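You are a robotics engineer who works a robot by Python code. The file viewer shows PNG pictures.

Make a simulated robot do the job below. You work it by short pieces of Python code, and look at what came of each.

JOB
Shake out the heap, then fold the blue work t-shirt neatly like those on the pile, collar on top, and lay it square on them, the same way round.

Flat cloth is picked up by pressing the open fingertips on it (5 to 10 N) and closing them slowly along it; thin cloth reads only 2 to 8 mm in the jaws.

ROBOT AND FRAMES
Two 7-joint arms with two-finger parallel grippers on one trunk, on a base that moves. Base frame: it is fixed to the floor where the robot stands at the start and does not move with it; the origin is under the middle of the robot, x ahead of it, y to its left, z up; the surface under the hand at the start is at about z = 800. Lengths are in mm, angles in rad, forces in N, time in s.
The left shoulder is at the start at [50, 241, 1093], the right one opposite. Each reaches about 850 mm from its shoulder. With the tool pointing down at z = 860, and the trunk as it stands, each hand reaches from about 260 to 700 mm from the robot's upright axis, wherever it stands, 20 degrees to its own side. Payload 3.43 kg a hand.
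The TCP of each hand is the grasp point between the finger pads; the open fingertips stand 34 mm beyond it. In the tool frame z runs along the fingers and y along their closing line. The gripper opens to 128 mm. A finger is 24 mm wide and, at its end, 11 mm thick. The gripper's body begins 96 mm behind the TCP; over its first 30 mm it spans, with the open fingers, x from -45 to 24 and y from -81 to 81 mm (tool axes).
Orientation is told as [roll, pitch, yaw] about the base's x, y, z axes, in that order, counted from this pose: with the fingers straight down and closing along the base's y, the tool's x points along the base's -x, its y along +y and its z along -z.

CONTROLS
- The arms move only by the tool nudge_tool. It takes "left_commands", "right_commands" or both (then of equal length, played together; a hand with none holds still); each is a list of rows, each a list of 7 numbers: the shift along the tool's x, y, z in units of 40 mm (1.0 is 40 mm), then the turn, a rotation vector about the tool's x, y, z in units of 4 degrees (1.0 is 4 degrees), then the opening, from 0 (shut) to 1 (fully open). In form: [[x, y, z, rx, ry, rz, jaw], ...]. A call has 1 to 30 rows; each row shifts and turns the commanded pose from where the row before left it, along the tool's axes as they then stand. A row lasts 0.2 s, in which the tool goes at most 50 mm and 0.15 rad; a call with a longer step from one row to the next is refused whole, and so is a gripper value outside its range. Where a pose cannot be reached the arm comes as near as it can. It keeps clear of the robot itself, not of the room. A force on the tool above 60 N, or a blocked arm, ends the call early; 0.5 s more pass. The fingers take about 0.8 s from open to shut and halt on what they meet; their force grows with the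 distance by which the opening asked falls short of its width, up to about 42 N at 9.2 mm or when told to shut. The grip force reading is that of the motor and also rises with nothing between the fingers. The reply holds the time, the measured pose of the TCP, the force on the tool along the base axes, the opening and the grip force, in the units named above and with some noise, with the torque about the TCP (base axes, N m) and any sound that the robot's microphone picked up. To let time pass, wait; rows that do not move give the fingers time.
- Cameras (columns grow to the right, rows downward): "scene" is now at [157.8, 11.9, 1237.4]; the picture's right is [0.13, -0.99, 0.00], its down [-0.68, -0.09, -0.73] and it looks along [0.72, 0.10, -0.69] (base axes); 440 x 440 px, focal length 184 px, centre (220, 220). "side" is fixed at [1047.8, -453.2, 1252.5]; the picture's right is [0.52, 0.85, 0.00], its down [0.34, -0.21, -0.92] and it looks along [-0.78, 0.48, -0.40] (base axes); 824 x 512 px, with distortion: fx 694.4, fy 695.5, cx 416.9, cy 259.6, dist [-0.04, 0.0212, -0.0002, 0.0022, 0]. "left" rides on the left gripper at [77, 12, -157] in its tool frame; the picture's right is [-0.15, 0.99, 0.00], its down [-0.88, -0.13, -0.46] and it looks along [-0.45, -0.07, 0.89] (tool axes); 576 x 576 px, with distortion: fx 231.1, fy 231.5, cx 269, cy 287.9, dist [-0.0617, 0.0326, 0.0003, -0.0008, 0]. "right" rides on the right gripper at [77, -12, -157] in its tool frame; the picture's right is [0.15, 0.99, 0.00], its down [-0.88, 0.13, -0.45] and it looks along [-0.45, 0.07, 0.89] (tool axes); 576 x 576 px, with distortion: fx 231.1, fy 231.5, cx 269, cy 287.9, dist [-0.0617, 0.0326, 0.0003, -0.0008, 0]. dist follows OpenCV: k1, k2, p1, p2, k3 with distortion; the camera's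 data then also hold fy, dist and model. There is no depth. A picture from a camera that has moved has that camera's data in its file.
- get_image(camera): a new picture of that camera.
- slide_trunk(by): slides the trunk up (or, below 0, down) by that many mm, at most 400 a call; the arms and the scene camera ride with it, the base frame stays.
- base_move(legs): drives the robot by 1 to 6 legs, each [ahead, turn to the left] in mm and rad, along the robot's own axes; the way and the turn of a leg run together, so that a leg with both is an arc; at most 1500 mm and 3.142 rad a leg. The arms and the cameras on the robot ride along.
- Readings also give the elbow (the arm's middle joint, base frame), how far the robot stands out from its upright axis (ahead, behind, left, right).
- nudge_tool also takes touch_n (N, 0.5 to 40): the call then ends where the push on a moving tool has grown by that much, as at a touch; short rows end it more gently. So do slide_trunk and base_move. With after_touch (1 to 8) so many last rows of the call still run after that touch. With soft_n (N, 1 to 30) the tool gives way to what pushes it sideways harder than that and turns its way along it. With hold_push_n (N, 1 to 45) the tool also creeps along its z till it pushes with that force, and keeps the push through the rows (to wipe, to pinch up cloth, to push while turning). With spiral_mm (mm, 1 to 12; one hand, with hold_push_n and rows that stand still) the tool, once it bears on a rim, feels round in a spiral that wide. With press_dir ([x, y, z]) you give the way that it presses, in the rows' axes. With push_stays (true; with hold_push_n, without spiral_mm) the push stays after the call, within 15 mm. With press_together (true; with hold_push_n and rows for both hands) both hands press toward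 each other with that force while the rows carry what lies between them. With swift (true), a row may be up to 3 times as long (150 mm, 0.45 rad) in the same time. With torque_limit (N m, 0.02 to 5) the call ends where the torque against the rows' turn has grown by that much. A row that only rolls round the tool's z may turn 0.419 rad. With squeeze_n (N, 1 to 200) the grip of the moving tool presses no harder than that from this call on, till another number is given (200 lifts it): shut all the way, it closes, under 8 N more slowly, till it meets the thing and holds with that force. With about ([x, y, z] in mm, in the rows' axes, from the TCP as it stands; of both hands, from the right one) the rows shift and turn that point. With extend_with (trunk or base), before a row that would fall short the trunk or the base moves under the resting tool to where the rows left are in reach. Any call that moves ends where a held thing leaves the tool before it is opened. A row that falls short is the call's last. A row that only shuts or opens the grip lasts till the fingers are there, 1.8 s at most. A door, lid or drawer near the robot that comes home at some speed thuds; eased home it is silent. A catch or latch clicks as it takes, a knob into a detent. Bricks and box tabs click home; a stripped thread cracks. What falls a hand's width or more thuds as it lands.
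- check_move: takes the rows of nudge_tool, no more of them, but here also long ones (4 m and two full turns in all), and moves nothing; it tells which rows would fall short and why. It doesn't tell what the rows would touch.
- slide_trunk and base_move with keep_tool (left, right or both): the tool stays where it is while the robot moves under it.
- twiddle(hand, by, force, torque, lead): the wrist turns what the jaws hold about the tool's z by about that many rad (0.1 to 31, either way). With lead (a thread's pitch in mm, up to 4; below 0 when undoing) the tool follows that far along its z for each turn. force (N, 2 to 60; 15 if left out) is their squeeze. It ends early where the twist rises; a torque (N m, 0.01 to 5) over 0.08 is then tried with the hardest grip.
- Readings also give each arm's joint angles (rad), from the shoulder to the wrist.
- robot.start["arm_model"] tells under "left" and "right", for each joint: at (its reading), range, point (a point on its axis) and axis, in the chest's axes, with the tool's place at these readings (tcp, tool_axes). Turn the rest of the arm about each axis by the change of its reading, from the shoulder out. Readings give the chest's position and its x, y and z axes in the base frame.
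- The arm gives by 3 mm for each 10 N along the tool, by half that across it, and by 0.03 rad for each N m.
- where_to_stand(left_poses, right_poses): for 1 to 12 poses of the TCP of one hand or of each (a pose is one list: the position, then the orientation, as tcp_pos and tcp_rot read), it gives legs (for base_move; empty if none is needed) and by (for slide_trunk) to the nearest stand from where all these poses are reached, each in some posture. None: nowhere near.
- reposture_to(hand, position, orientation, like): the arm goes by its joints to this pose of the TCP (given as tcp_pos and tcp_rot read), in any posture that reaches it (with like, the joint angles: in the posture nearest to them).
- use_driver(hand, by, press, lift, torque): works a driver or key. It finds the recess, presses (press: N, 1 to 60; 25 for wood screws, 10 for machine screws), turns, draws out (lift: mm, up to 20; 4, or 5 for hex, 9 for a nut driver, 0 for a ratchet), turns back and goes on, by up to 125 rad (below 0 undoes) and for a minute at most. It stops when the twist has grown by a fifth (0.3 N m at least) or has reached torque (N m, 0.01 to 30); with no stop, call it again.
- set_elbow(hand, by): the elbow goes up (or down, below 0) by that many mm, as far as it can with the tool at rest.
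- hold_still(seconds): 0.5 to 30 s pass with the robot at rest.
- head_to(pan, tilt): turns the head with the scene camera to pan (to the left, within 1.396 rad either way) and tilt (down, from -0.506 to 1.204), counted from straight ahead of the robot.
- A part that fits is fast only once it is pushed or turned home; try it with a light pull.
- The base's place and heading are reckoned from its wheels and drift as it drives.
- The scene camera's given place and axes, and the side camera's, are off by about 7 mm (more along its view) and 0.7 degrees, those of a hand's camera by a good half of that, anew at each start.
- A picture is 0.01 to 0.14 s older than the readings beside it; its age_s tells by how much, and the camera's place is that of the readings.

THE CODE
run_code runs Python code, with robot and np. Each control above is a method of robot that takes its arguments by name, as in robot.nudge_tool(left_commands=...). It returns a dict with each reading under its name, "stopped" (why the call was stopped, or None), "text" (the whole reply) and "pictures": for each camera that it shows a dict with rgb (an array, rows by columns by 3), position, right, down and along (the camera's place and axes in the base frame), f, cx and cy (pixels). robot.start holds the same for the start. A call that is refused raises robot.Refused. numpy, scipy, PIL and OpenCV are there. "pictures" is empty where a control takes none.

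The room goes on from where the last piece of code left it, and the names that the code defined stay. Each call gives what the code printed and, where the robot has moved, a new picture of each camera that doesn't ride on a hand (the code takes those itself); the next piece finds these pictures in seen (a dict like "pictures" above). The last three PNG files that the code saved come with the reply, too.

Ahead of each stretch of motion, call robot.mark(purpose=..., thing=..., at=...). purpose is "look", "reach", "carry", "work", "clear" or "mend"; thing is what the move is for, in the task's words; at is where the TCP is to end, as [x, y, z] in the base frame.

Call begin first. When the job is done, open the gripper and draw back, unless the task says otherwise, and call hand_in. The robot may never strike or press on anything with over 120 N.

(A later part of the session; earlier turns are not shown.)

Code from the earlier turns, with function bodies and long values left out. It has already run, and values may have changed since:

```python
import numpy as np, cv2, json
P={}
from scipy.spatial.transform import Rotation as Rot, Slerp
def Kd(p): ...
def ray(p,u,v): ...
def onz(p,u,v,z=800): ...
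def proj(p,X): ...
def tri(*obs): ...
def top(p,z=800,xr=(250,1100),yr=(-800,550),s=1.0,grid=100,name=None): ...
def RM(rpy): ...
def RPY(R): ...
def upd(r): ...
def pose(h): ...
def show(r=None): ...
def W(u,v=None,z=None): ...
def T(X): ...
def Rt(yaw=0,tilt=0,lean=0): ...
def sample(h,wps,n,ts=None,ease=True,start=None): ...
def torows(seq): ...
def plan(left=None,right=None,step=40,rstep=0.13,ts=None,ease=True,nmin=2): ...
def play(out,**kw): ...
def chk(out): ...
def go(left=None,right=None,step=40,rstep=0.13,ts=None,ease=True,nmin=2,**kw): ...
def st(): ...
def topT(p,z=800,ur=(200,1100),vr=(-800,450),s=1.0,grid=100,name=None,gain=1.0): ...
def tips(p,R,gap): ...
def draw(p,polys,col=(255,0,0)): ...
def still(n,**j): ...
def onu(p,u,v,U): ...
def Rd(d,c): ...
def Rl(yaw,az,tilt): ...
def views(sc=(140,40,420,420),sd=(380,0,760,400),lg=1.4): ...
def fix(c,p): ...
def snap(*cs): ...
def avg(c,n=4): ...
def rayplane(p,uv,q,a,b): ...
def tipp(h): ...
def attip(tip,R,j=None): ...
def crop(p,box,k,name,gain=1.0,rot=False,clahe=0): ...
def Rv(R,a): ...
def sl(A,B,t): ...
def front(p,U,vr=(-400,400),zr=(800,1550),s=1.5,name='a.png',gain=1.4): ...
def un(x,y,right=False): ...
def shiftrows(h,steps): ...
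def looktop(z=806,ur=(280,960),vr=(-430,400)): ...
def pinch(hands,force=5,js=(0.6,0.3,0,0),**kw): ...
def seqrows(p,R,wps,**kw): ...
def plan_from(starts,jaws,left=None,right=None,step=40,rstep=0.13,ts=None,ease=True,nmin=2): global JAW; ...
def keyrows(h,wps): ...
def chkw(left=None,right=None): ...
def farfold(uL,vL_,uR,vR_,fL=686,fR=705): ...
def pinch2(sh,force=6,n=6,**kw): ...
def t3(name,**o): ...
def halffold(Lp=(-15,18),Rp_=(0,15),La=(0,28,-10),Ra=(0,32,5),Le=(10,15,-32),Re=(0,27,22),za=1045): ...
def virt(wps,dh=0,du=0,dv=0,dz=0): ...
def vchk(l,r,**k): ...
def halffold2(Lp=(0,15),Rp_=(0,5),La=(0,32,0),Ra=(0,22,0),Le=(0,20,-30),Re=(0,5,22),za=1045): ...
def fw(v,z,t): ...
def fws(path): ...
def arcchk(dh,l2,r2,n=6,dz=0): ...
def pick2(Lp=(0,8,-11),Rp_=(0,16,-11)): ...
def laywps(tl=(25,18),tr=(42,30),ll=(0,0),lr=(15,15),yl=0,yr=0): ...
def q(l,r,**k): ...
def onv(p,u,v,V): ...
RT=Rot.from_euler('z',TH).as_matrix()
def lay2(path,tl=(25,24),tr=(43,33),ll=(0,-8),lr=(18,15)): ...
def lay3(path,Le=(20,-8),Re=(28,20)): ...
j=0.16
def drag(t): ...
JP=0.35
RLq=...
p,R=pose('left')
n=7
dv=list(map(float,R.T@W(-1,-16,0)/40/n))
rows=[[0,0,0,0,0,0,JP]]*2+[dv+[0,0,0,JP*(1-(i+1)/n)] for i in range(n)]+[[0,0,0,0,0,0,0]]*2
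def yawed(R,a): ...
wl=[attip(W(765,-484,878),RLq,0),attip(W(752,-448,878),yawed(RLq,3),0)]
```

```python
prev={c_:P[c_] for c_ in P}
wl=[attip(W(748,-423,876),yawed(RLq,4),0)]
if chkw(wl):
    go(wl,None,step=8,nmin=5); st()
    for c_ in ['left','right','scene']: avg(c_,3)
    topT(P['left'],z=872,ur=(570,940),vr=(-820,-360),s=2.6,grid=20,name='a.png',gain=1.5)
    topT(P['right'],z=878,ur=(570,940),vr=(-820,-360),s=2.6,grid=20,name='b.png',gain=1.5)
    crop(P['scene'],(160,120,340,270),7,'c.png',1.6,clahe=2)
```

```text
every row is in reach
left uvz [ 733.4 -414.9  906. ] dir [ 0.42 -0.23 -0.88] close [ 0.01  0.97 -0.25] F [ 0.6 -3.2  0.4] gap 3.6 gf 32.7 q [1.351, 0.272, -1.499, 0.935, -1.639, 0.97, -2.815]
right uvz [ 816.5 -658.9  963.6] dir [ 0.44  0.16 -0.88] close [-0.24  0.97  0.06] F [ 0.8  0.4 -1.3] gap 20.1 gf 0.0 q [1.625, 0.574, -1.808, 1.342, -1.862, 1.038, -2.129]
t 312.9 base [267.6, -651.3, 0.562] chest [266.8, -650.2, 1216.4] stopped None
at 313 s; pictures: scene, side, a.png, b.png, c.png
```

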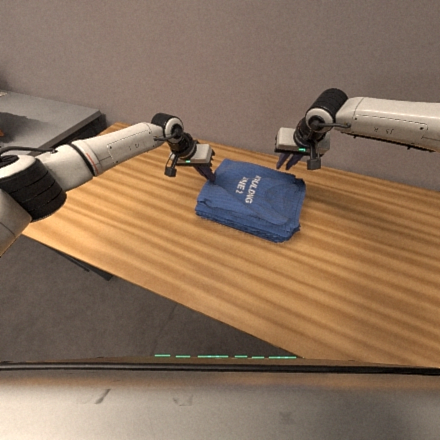

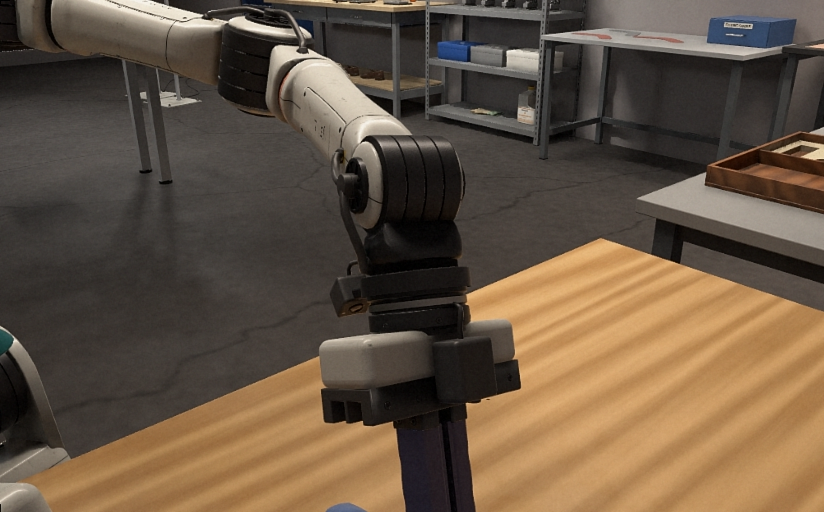

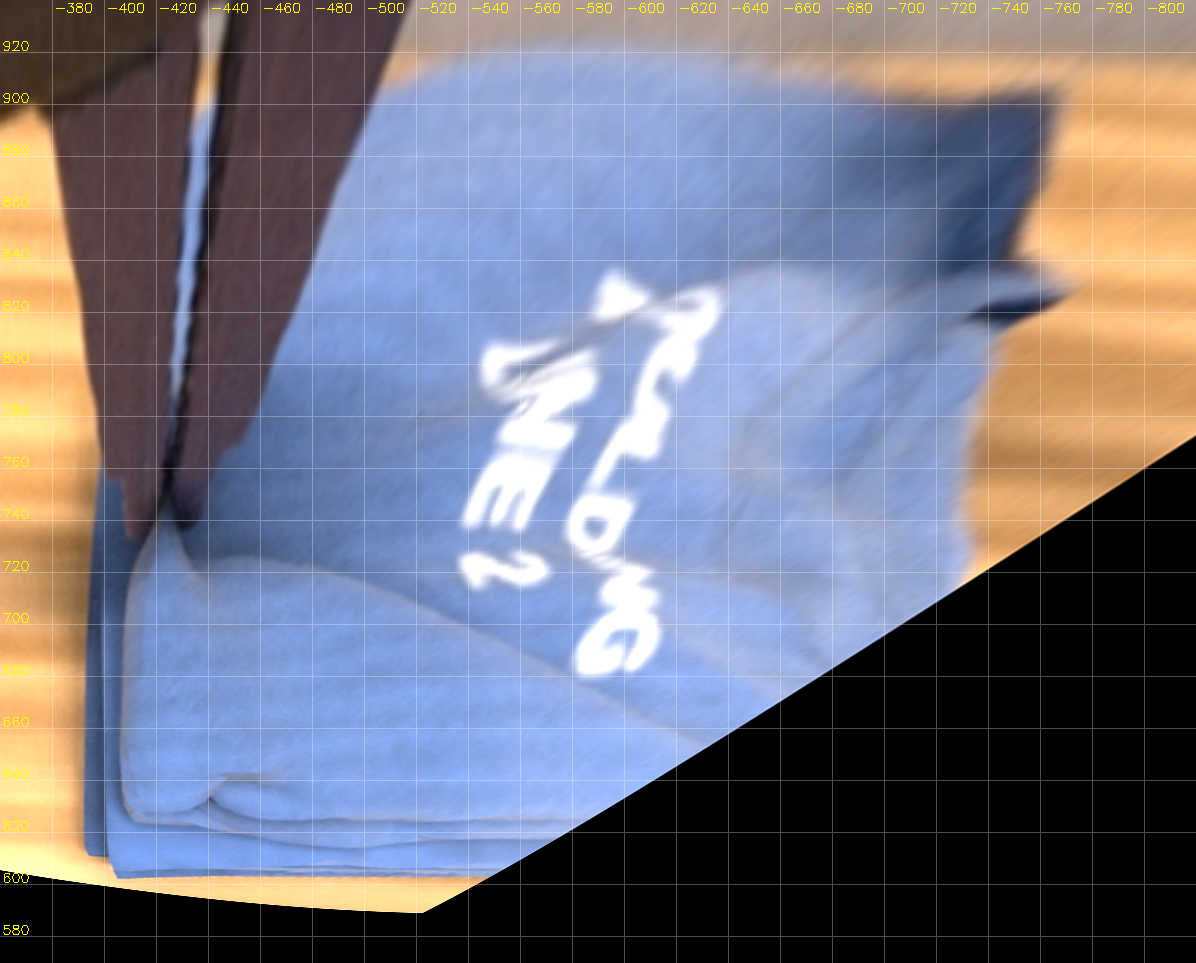

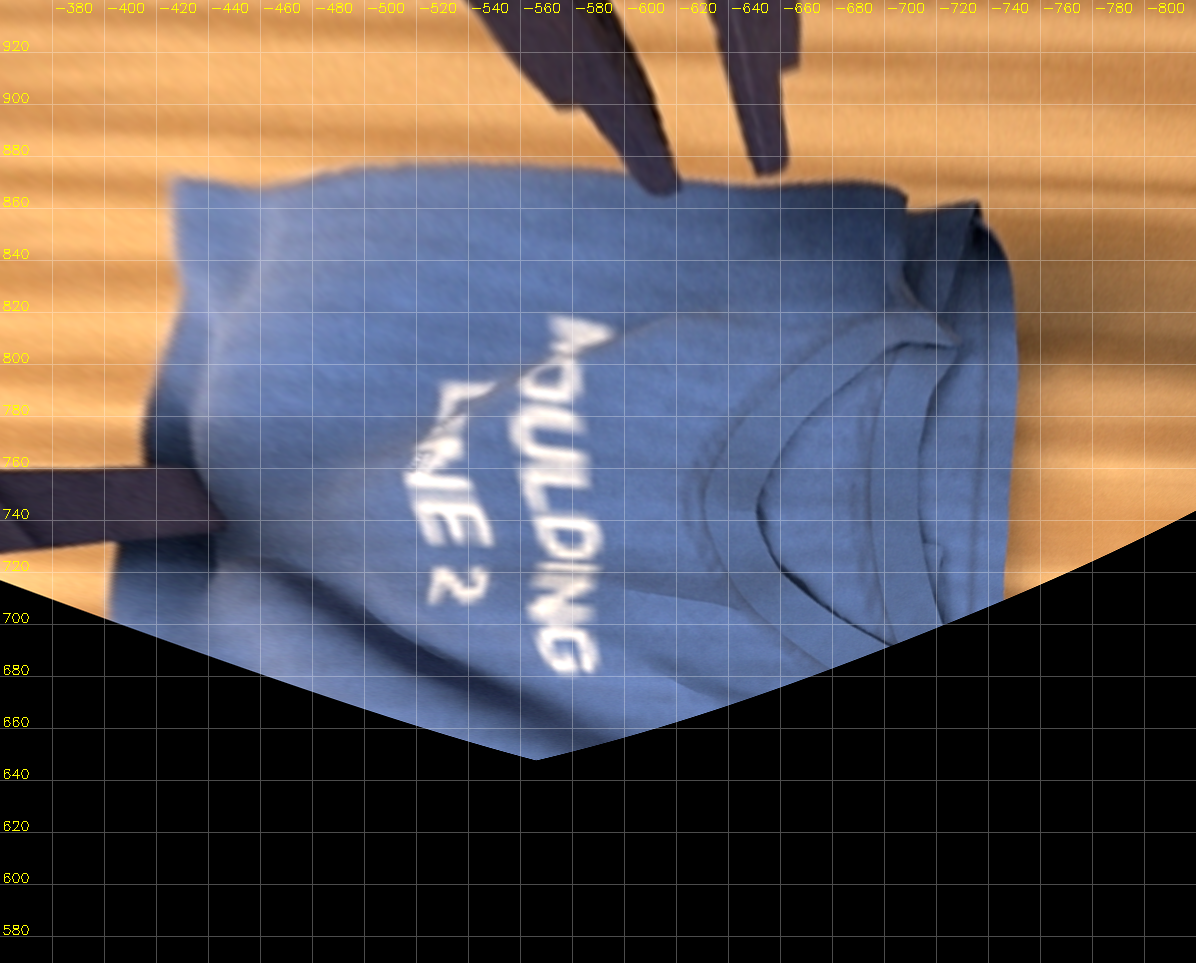

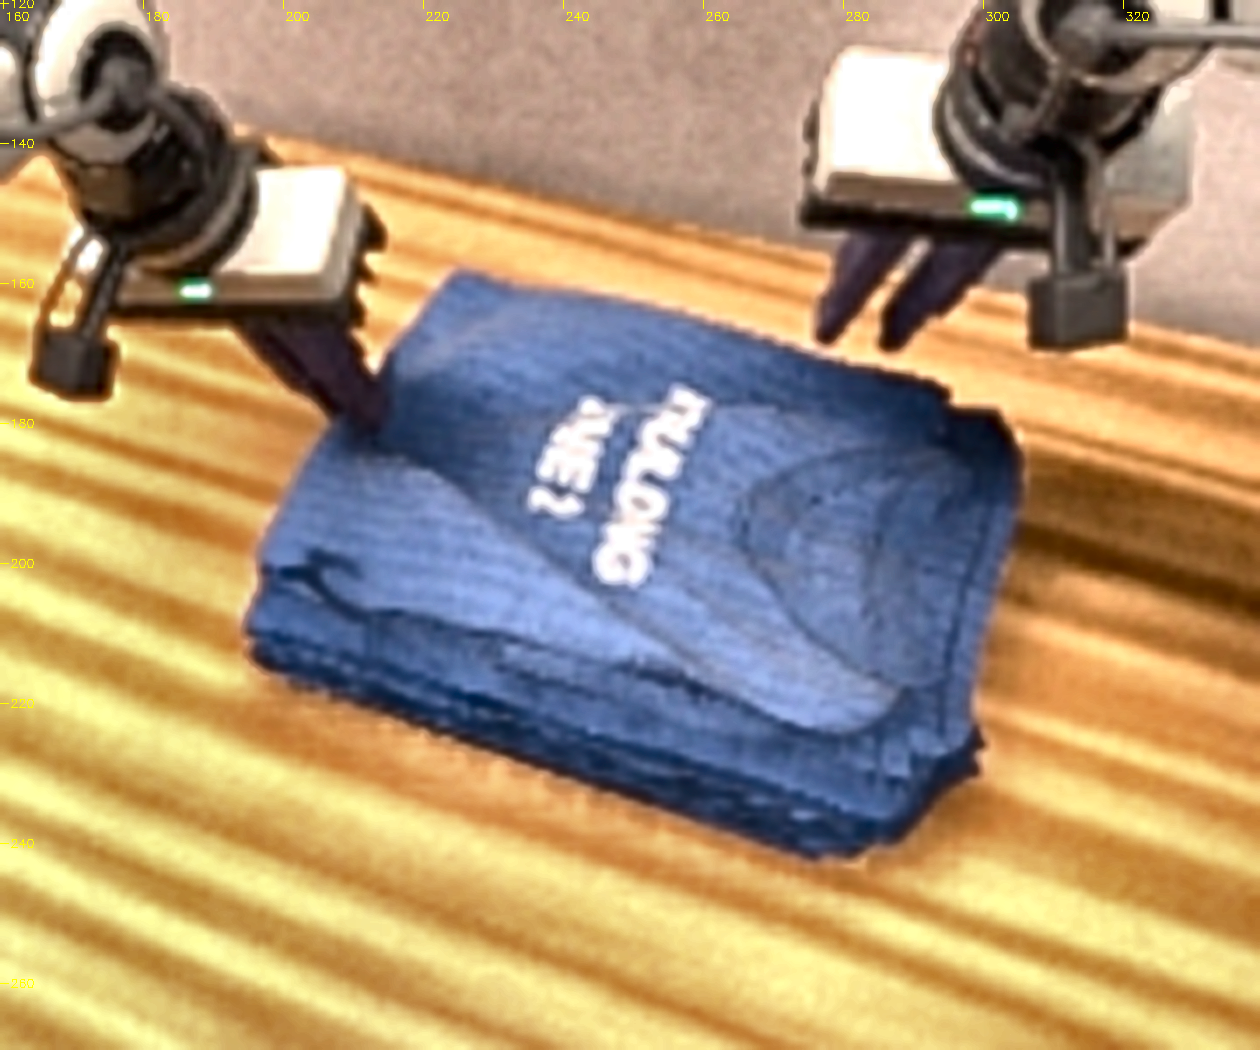

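```python
RLr=yawed(RLq,5)
wl=[attip(W(743,-383,875),RLr,0)]
rel=[attip(W(741,-378,880),RLr,0.16),attip(W(728,-370,915),RLr,0.16)]
if chkw(wl+rel):
    go(wl,None,step=9,nmin=6)
    robot.mark(purpose='clear',thing='fold edge of the blue work t-shirt',at=list(map(float,rel[-1][0])))
    play({'left':[[0,0,0,0,0,0,0.16]]*2})
    go(rel,None,step=14,nmin=4); st()
    for c_ in ['left','right','scene']: avg(c_,3)
    topT(P['left'],z=872,ur=(570,940),vr=(-780,-320),s=2.6,grid=20,name='a.png',gain=1.5)
    topT(P['right'],z=878,ur=(570,940),vr=(-780,-320),s=2.6,grid=20,name='b.png',gain=1.5)
    crop(P['scene'],(160,120,340,270),7,'c.png',1.6,clahe=2)
```

```text
every row is in reach
left uvz [ 713.  -362.3  944.9] dir [ 0.42 -0.23 -0.88] close [ 0.    0.97 -0.25] F [-2.5 -1.4 -0.2] gap 20.5 gf 0.1 q [1.4, 0.435, -1.466, 1.07, -1.606, 1.033, -2.84]
right uvz [ 816.6 -658.9  963.5] dir [ 0.44  0.16 -0.88] close [-0.24  0.97  0.06] F [ 0.8  0.3 -1.3] gap 20.1 gf 0.1 q [1.625, 0.574, -1.808, 1.342, -1.862, 1.038, -2.129]
t 317.2 base [267.6, -651.3, 0.562] chest [266.9, -650.1, 1216.4] stopped None
at 317 s; pictures: scene, side, a.png, b.png, c.png
```

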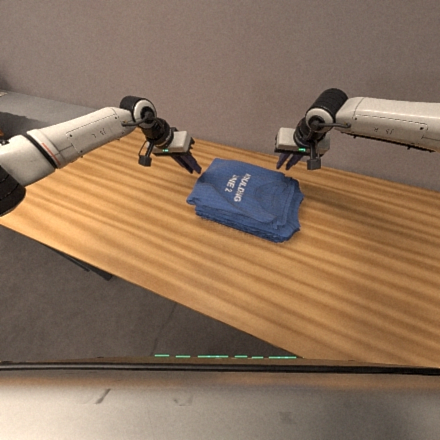

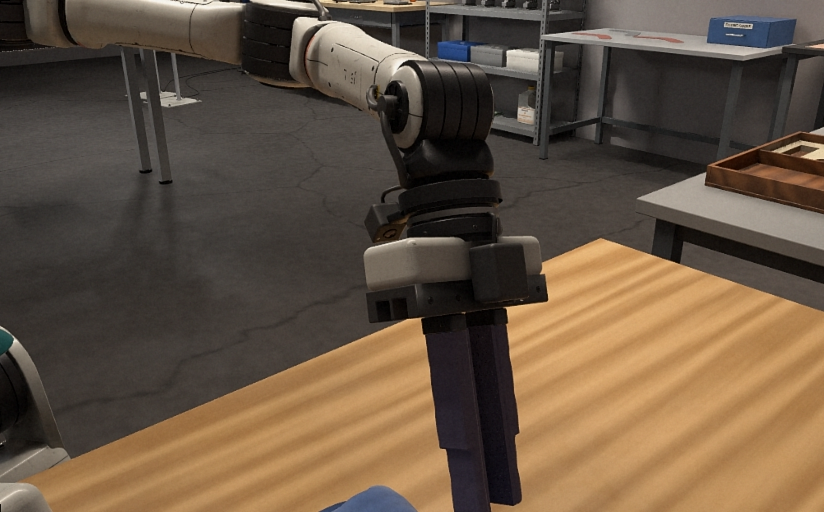

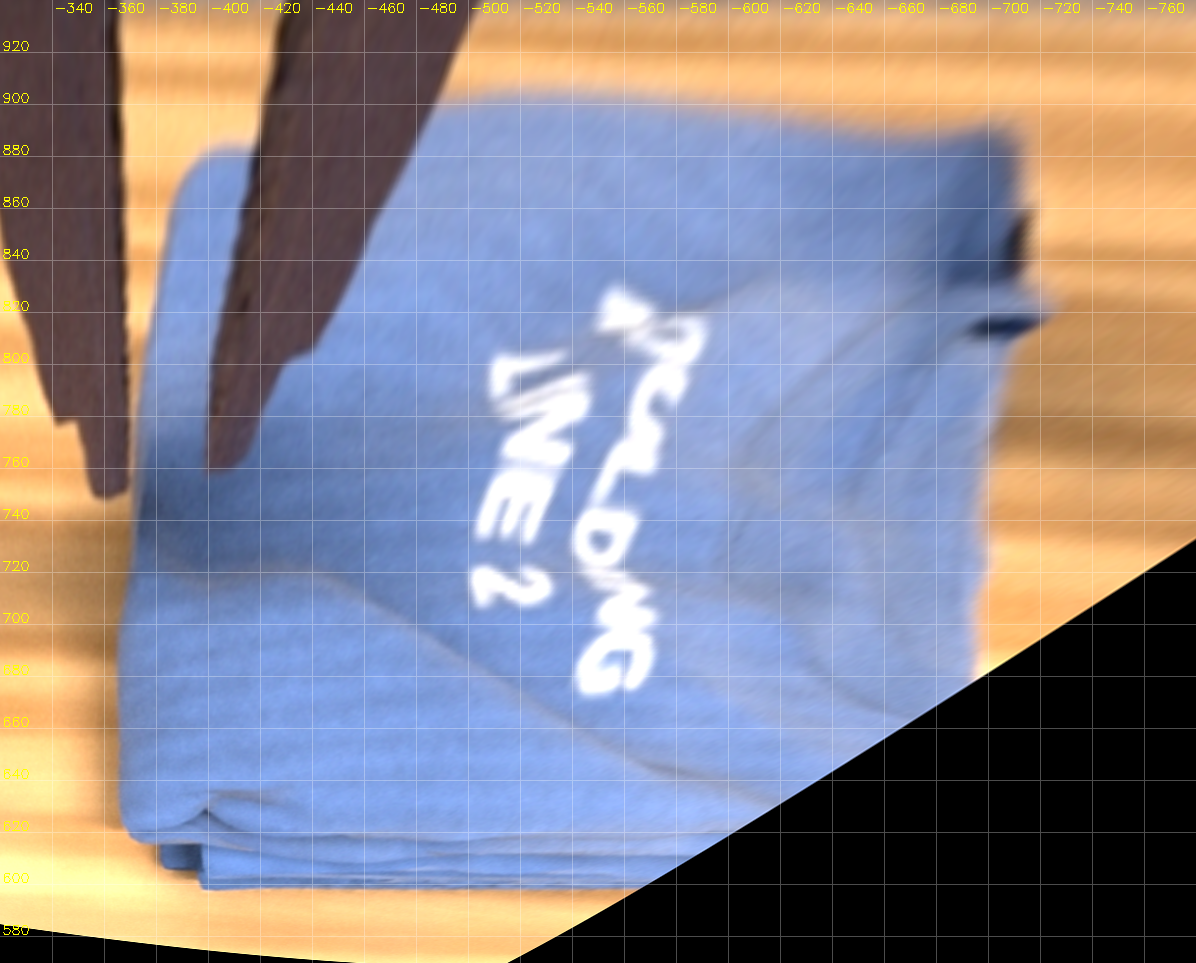

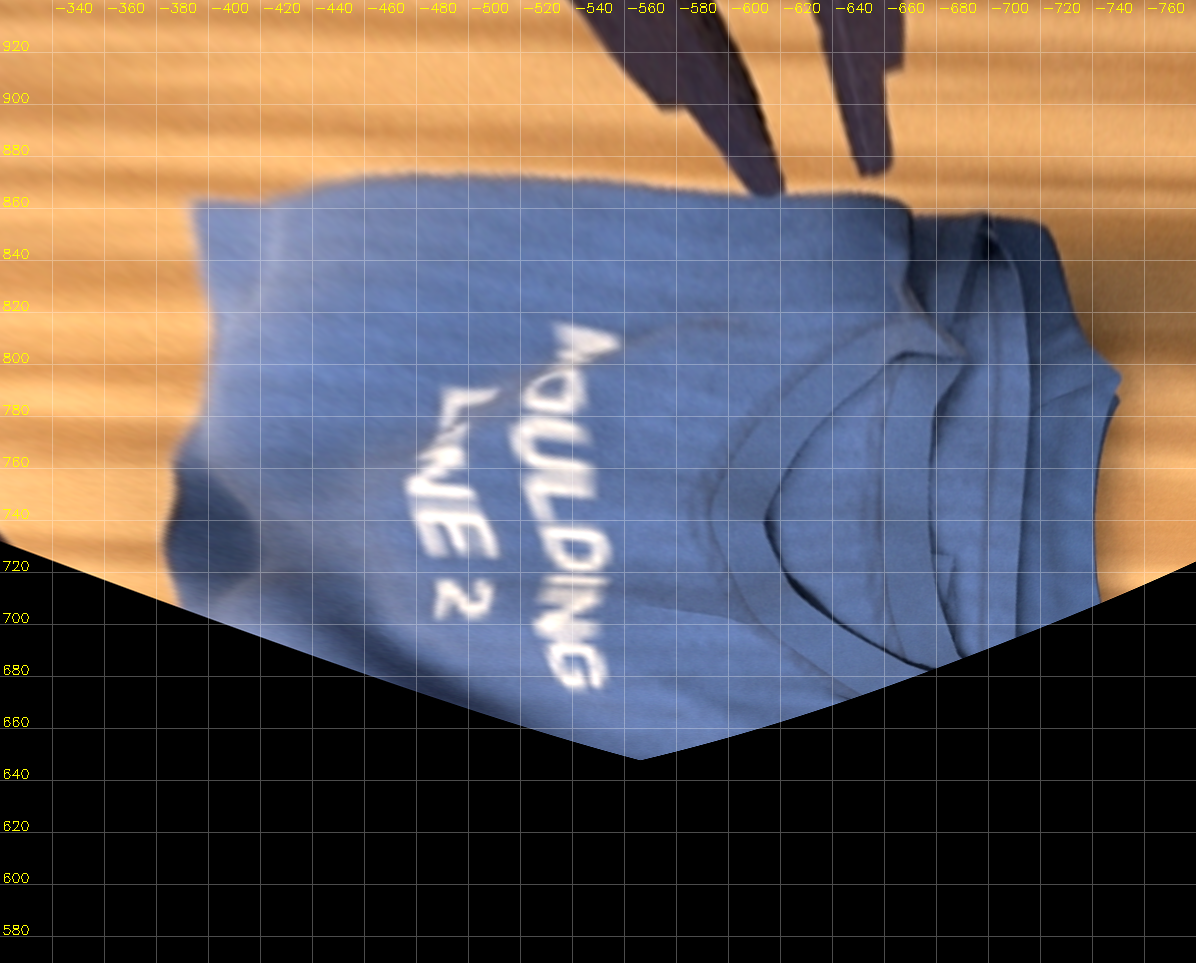

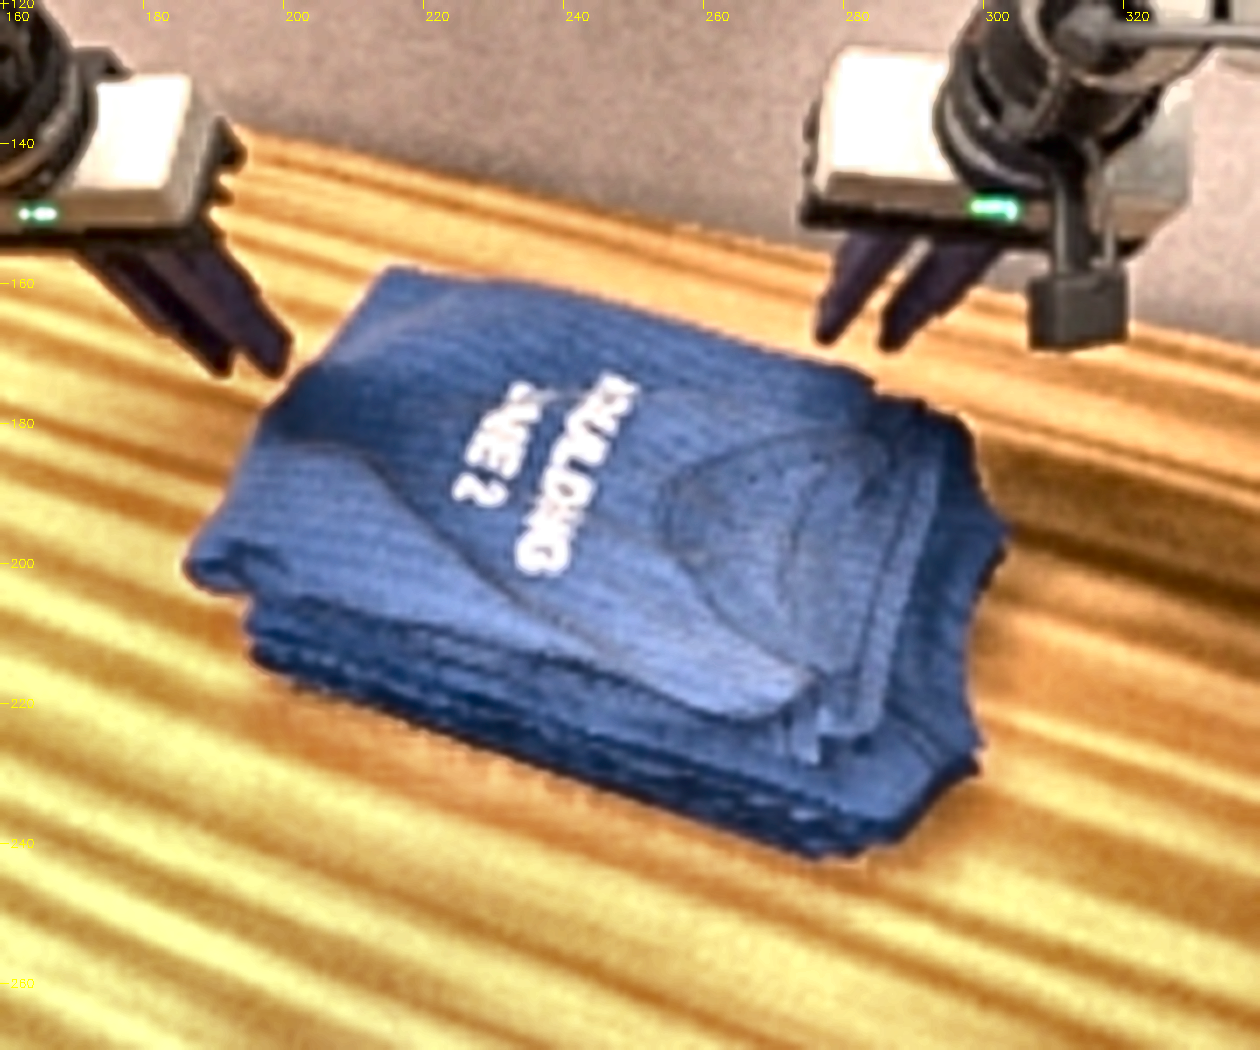

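```python
RLd=Rt(0,21,-5); RRd=Rt(6,26,0)
wl=[attip(W(690,-490,930),sl(pose('left')[1],RLd,0.5),j),attip(W(646,-608,915),RLd,j),attip(W(646,-612,890),RLd,j)]
wr=[attip(W(835,-648,930),sl(pose('right')[1],RRd,0.5),j),attip(W(840,-634,915),RRd,j),attip(W(842,-632,893),RRd,j)]
if chkw(wl+[attip(W(646,-612,865),RLd,j),attip(W(642,-700,865),RLd,j)],wr+[attip(W(842,-632,865),RRd,j),attip(W(845,-705,865),RRd,j)]):
    robot.mark(purpose='mend',thing='draw the collar half of the blue work t-shirt level with the pile',at=list(map(float,attip(W(643,-692,872),RLd)[0])))
    go(wl,wr,step=35,ts=np.array([0.4,0.82,1.]),nmin=10)
    go([attip(W(646,-612,864),RLd,j)],[attip(W(842,-632,866),RRd,j)],step=4,ease=False,touch_n=5); st(); print(T(tipp('left')),T(tipp('right')))
    play({h:[[0,0,0,0,0,0,j]]*4 for h in('left','right')},hold_push_n=4); st(); print(T(tipp('left')),T(tipp('right')))
    for c_ in ['left','right','scene']: avg(c_,3)
    topT(P['left'],z=872,ur=(570,800),vr=(-790,-330),s=2.8,grid=20,name='a.png',gain=1.5)
    topT(P['right'],z=878,ur=(640,940),vr=(-790,-330),s=2.8,grid=20,name='b.png',gain=1.5)
```

```text
every row is in reach
STOPPED stopped in row 7 (left hand): the force on the tool changed by as much as was asked; the commanded pose now lies on the row's line, as far along as the tool got
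left uvz [ 633.9 -609.4  904.5] dir [ 0.35 -0.08 -0.93] close [ 0.03  1.   -0.08] F [-0.2 -1.1  2.6] gap 20.5 gf 0.0 q [1.433, 0.049, -1.695, 1.401, -1.967, 1.169, -2.056]
right uvz [ 827.3 -633.4  904.4] dir [ 0.44  0.05 -0.9 ] close [-0.11  0.99  0.  ] F [1.5 0.2 2. ] gap 20.1 gf 0.0 q [1.52, 0.361, -1.843, 1.072, -1.894, 1.054, -2.028]
t 322.4 base [267.6, -651.3, 0.562] chest [266.3, -650.3, 1216.3] stopped stopped in row 7 (left hand): the force on the tool changed by as much as was asked; the commanded pose now lies on the row's line, as far along as the tool got
[ 645.90373852 -612.21283084  872.80365564] [ 842.16958536 -631.77621461  873.87414308]
left uvz [ 633.9 -609.4  904. ] dir [ 0.35 -0.08 -0.93] close [ 0.03  1.   -0.08] F [-0.3 -0.9  3.7] gap 20.5 gf 0.0 q [1.433, 0.049, -1.695, 1.401, -1.97, 1.168, -2.054]
right uvz [ 827.8 -633.3  903.5] dir [ 0.44  0.05 -0.9 ] close [-0.11  0.99  0.  ] F [-0.4 -0.9  3.8] gap 20.1 gf 0.0 q [1.518, 0.358, -1.843, 1.065, -1.894, 1.052, -2.032]
t 323.4 base [267.6, -651.3, 0.562] chest [266.2, -650.4, 1216.4] stopped None
[ 645.89805717 -612.23677012  872.30365564] [ 842.70038391 -631.68536913  872.97414308]
at 326 s; pictures: scene, side, a.png, b.png
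```

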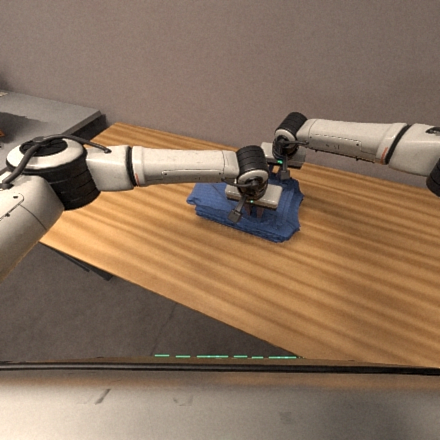

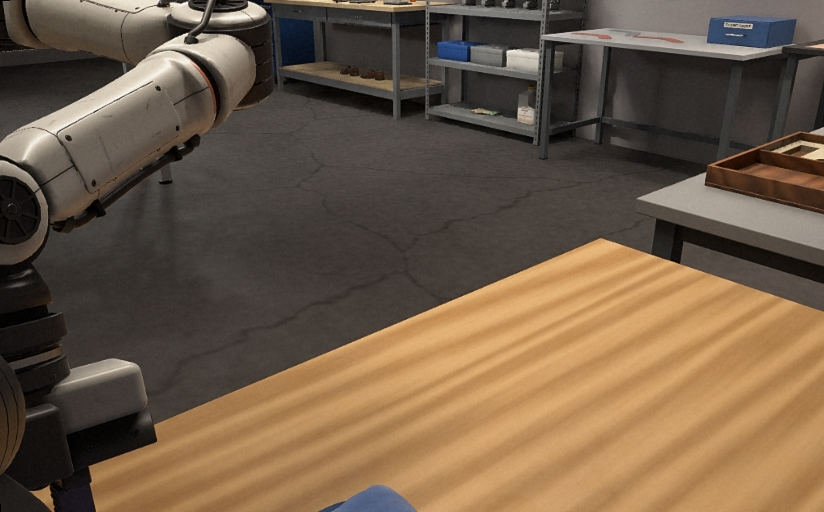

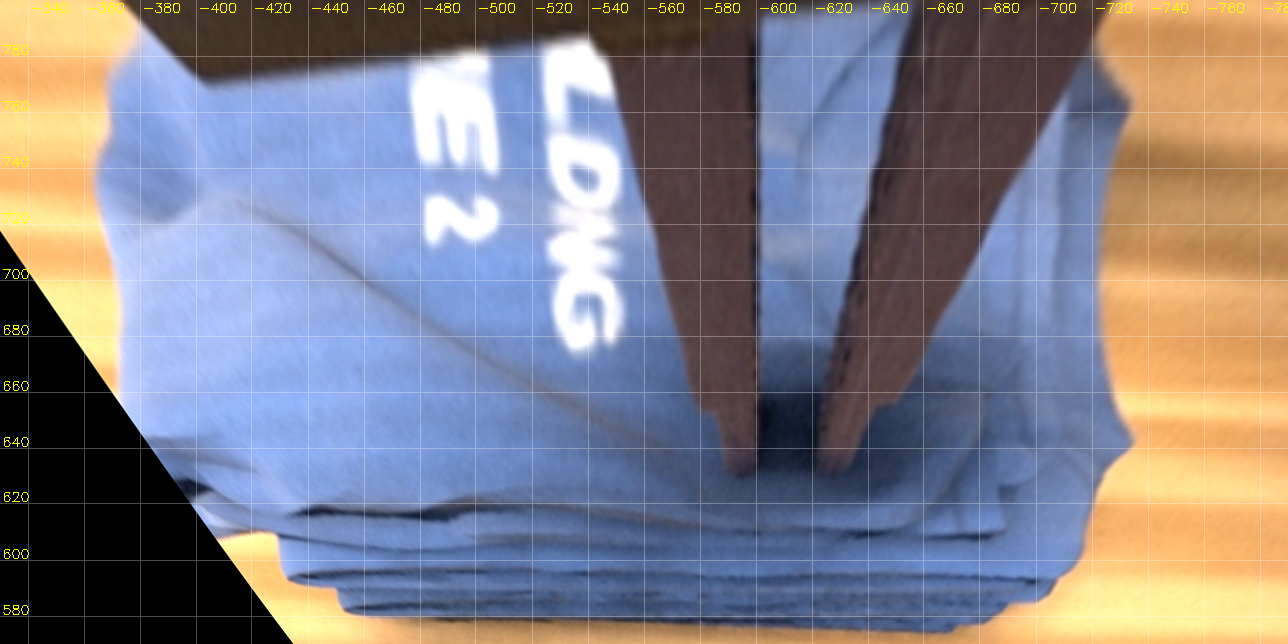

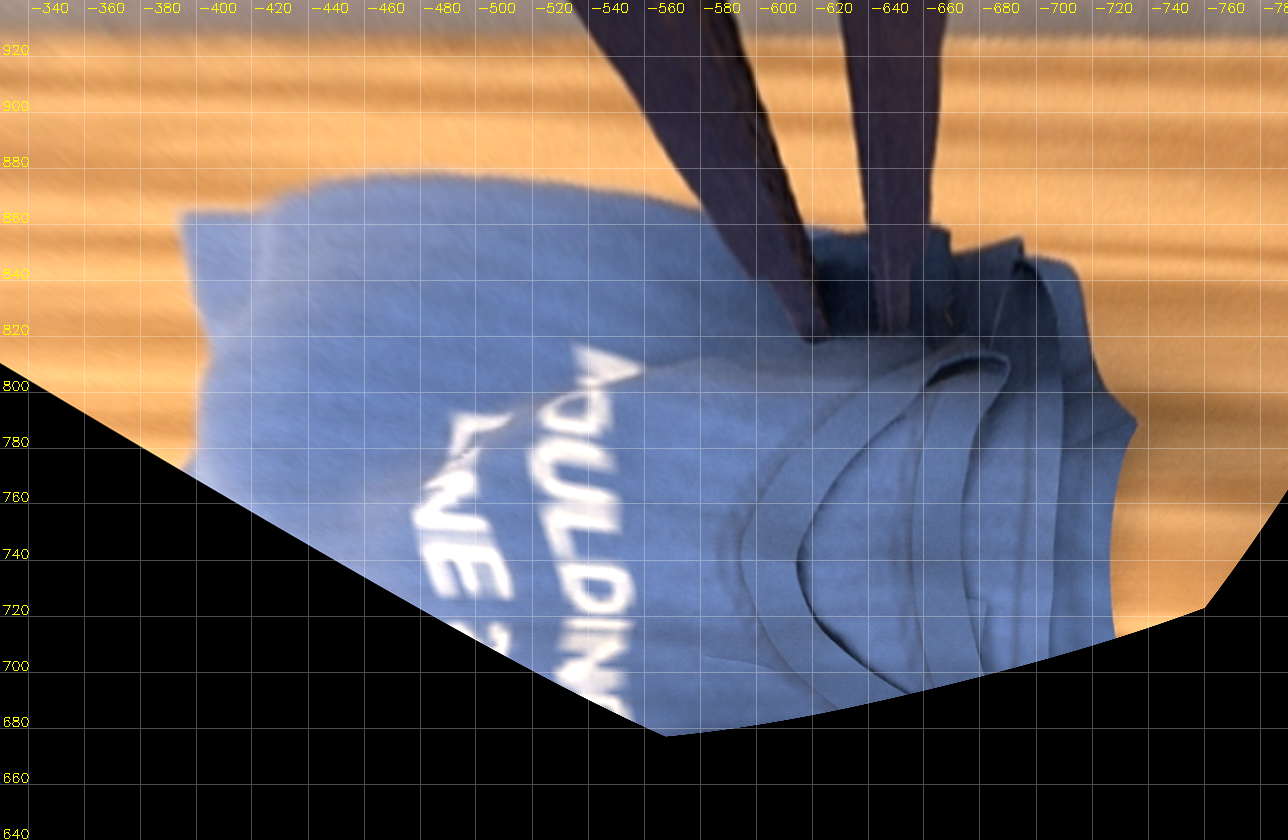

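```python
import inspect
st()
print(T(tipp('left')),T(tipp('right')))
```

```text
left uvz [ 633.9 -609.4  904. ] dir [ 0.35 -0.08 -0.93] close [ 0.03  1.   -0.08] F [-0.3 -0.9  3.7] gap 20.5 gf 0.0 q [1.433, 0.049, -1.695, 1.401, -1.97, 1.168, -2.054]
right uvz [ 827.8 -633.3  903.5] dir [ 0.44  0.05 -0.9 ] close [-0.11  0.99  0.  ] F [-0.4 -0.9  3.8] gap 20.1 gf 0.0 q [1.518, 0.358, -1.843, 1.065, -1.894, 1.052, -2.032]
t 323.4 base [267.6, -651.3, 0.562] chest [266.2, -650.4, 1216.4] stopped None
[ 645.89805717 -612.23677012  872.30365564] [ 842.70038391 -631.68536913  872.97414308]
at 326 s; pictures: none, as the robot has not moved
```

```python
for c in ('left','right','scene'): avg(c,3)
P0={c:P[c] for c in ('left','right','scene')}
robot.mark(purpose='mend',thing='upper half of the blue work t-shirt',at=list(W(630,-685,903)))
r=go([attip(W(645,-639,871.6),RLd,j)],[attip(W(843.7,-654.5,872.3),RRd,j)],step=7,ease=False)
st()
for c in ('left','right','scene'): avg(c,3)
topT(P['left'],z=878,ur=(540,940),vr=(-820,-320),s=2.2,grid=20,name='a.png',gain=1.5)
topT(P['right'],z=878,ur=(540,940),vr=(-820,-320),s=2.2,grid=20,name='b.png',gain=1.5)
```

```text
left uvz [ 633.7 -633.8  903.4] dir [ 0.36 -0.08 -0.93] close [ 0.03  1.   -0.08] F [0.7 3.1 6.3] gap 20.8 gf 0.7 q [1.428, -0.017, -1.698, 1.367, -1.983, 1.175, -2.019]
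right uvz [ 827.6 -653.5  903.1] dir [ 0.44  0.06 -0.9 ] close [-0.11  0.99  0.01] F [0.6 3.1 4. ] gap 20.1 gf 0.1 q [1.524, 0.429, -1.847, 1.138, -1.904, 1.038, -2.028]
t 327.2 base [267.6, -651.3, 0.562] chest [266.2, -649.8, 1216.4] stopped None
at 327 s; pictures: scene, side, a.png, b.png
```

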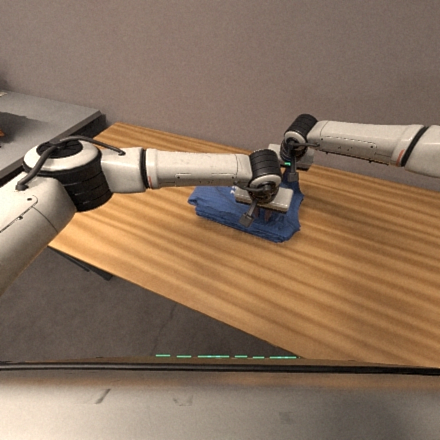

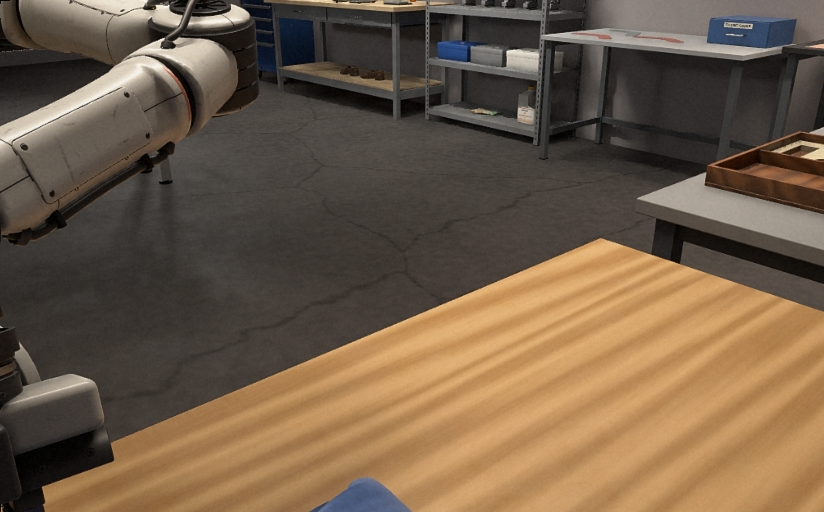

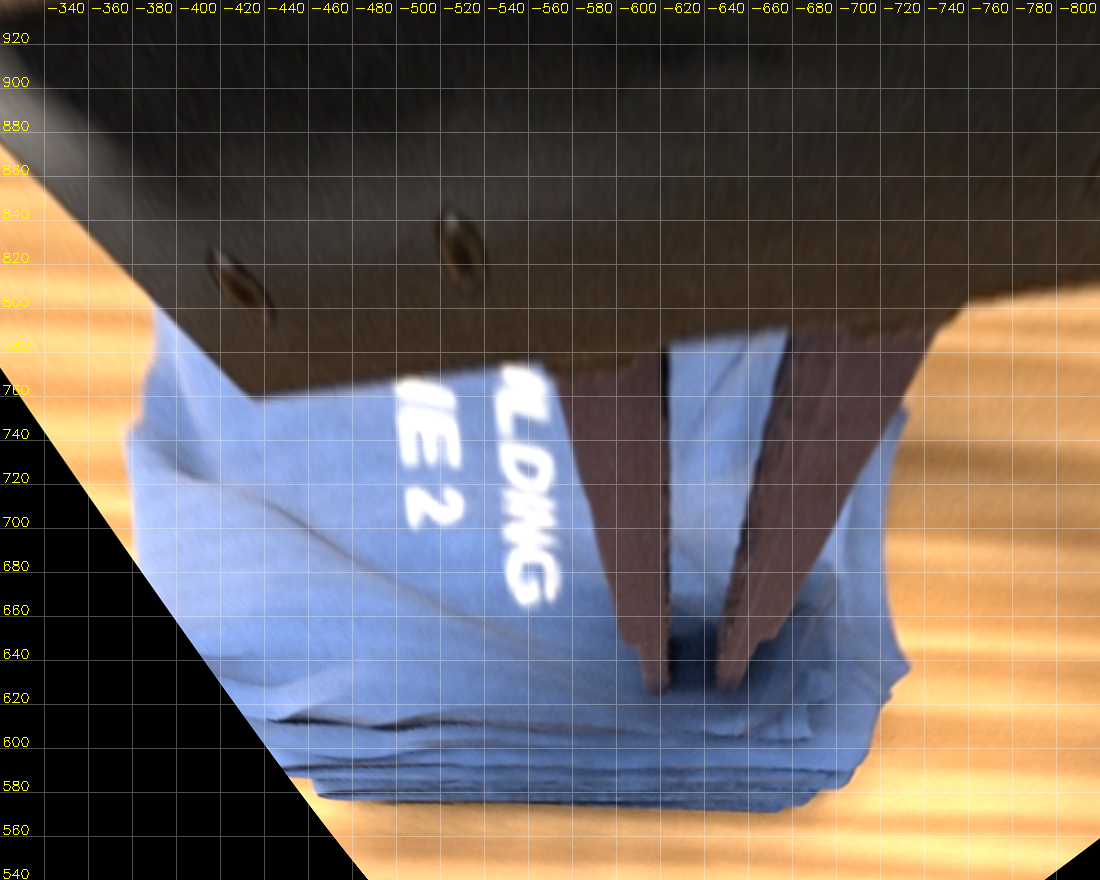

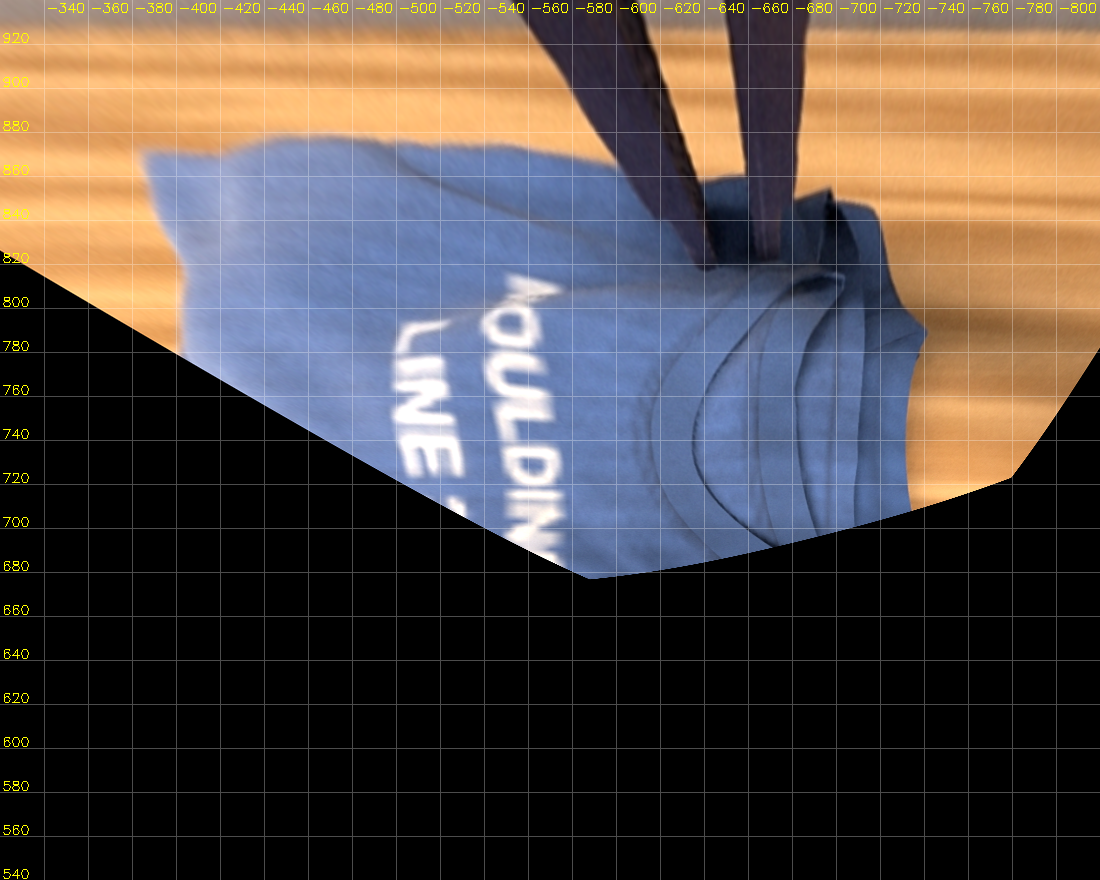

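```python
topT(P0['left'],z=878,ur=(540,940),vr=(-820,-320),s=2.2,grid=20,name='a.png',gain=1.5)
topT(P0['right'],z=878,ur=(540,940),vr=(-820,-320),s=2.2,grid=20,name='b.png',gain=1.5)
from PIL import Image
Image.fromarray(np.hstack([np.clip(P[c]['rgb']*1.5,0,255).astype(np.uint8) for c in('left','right')])).resize((1728,864),Image.LANCZOS).save('c.png')
```

```text
at 327 s; pictures: a.png, b.png, c.png
```

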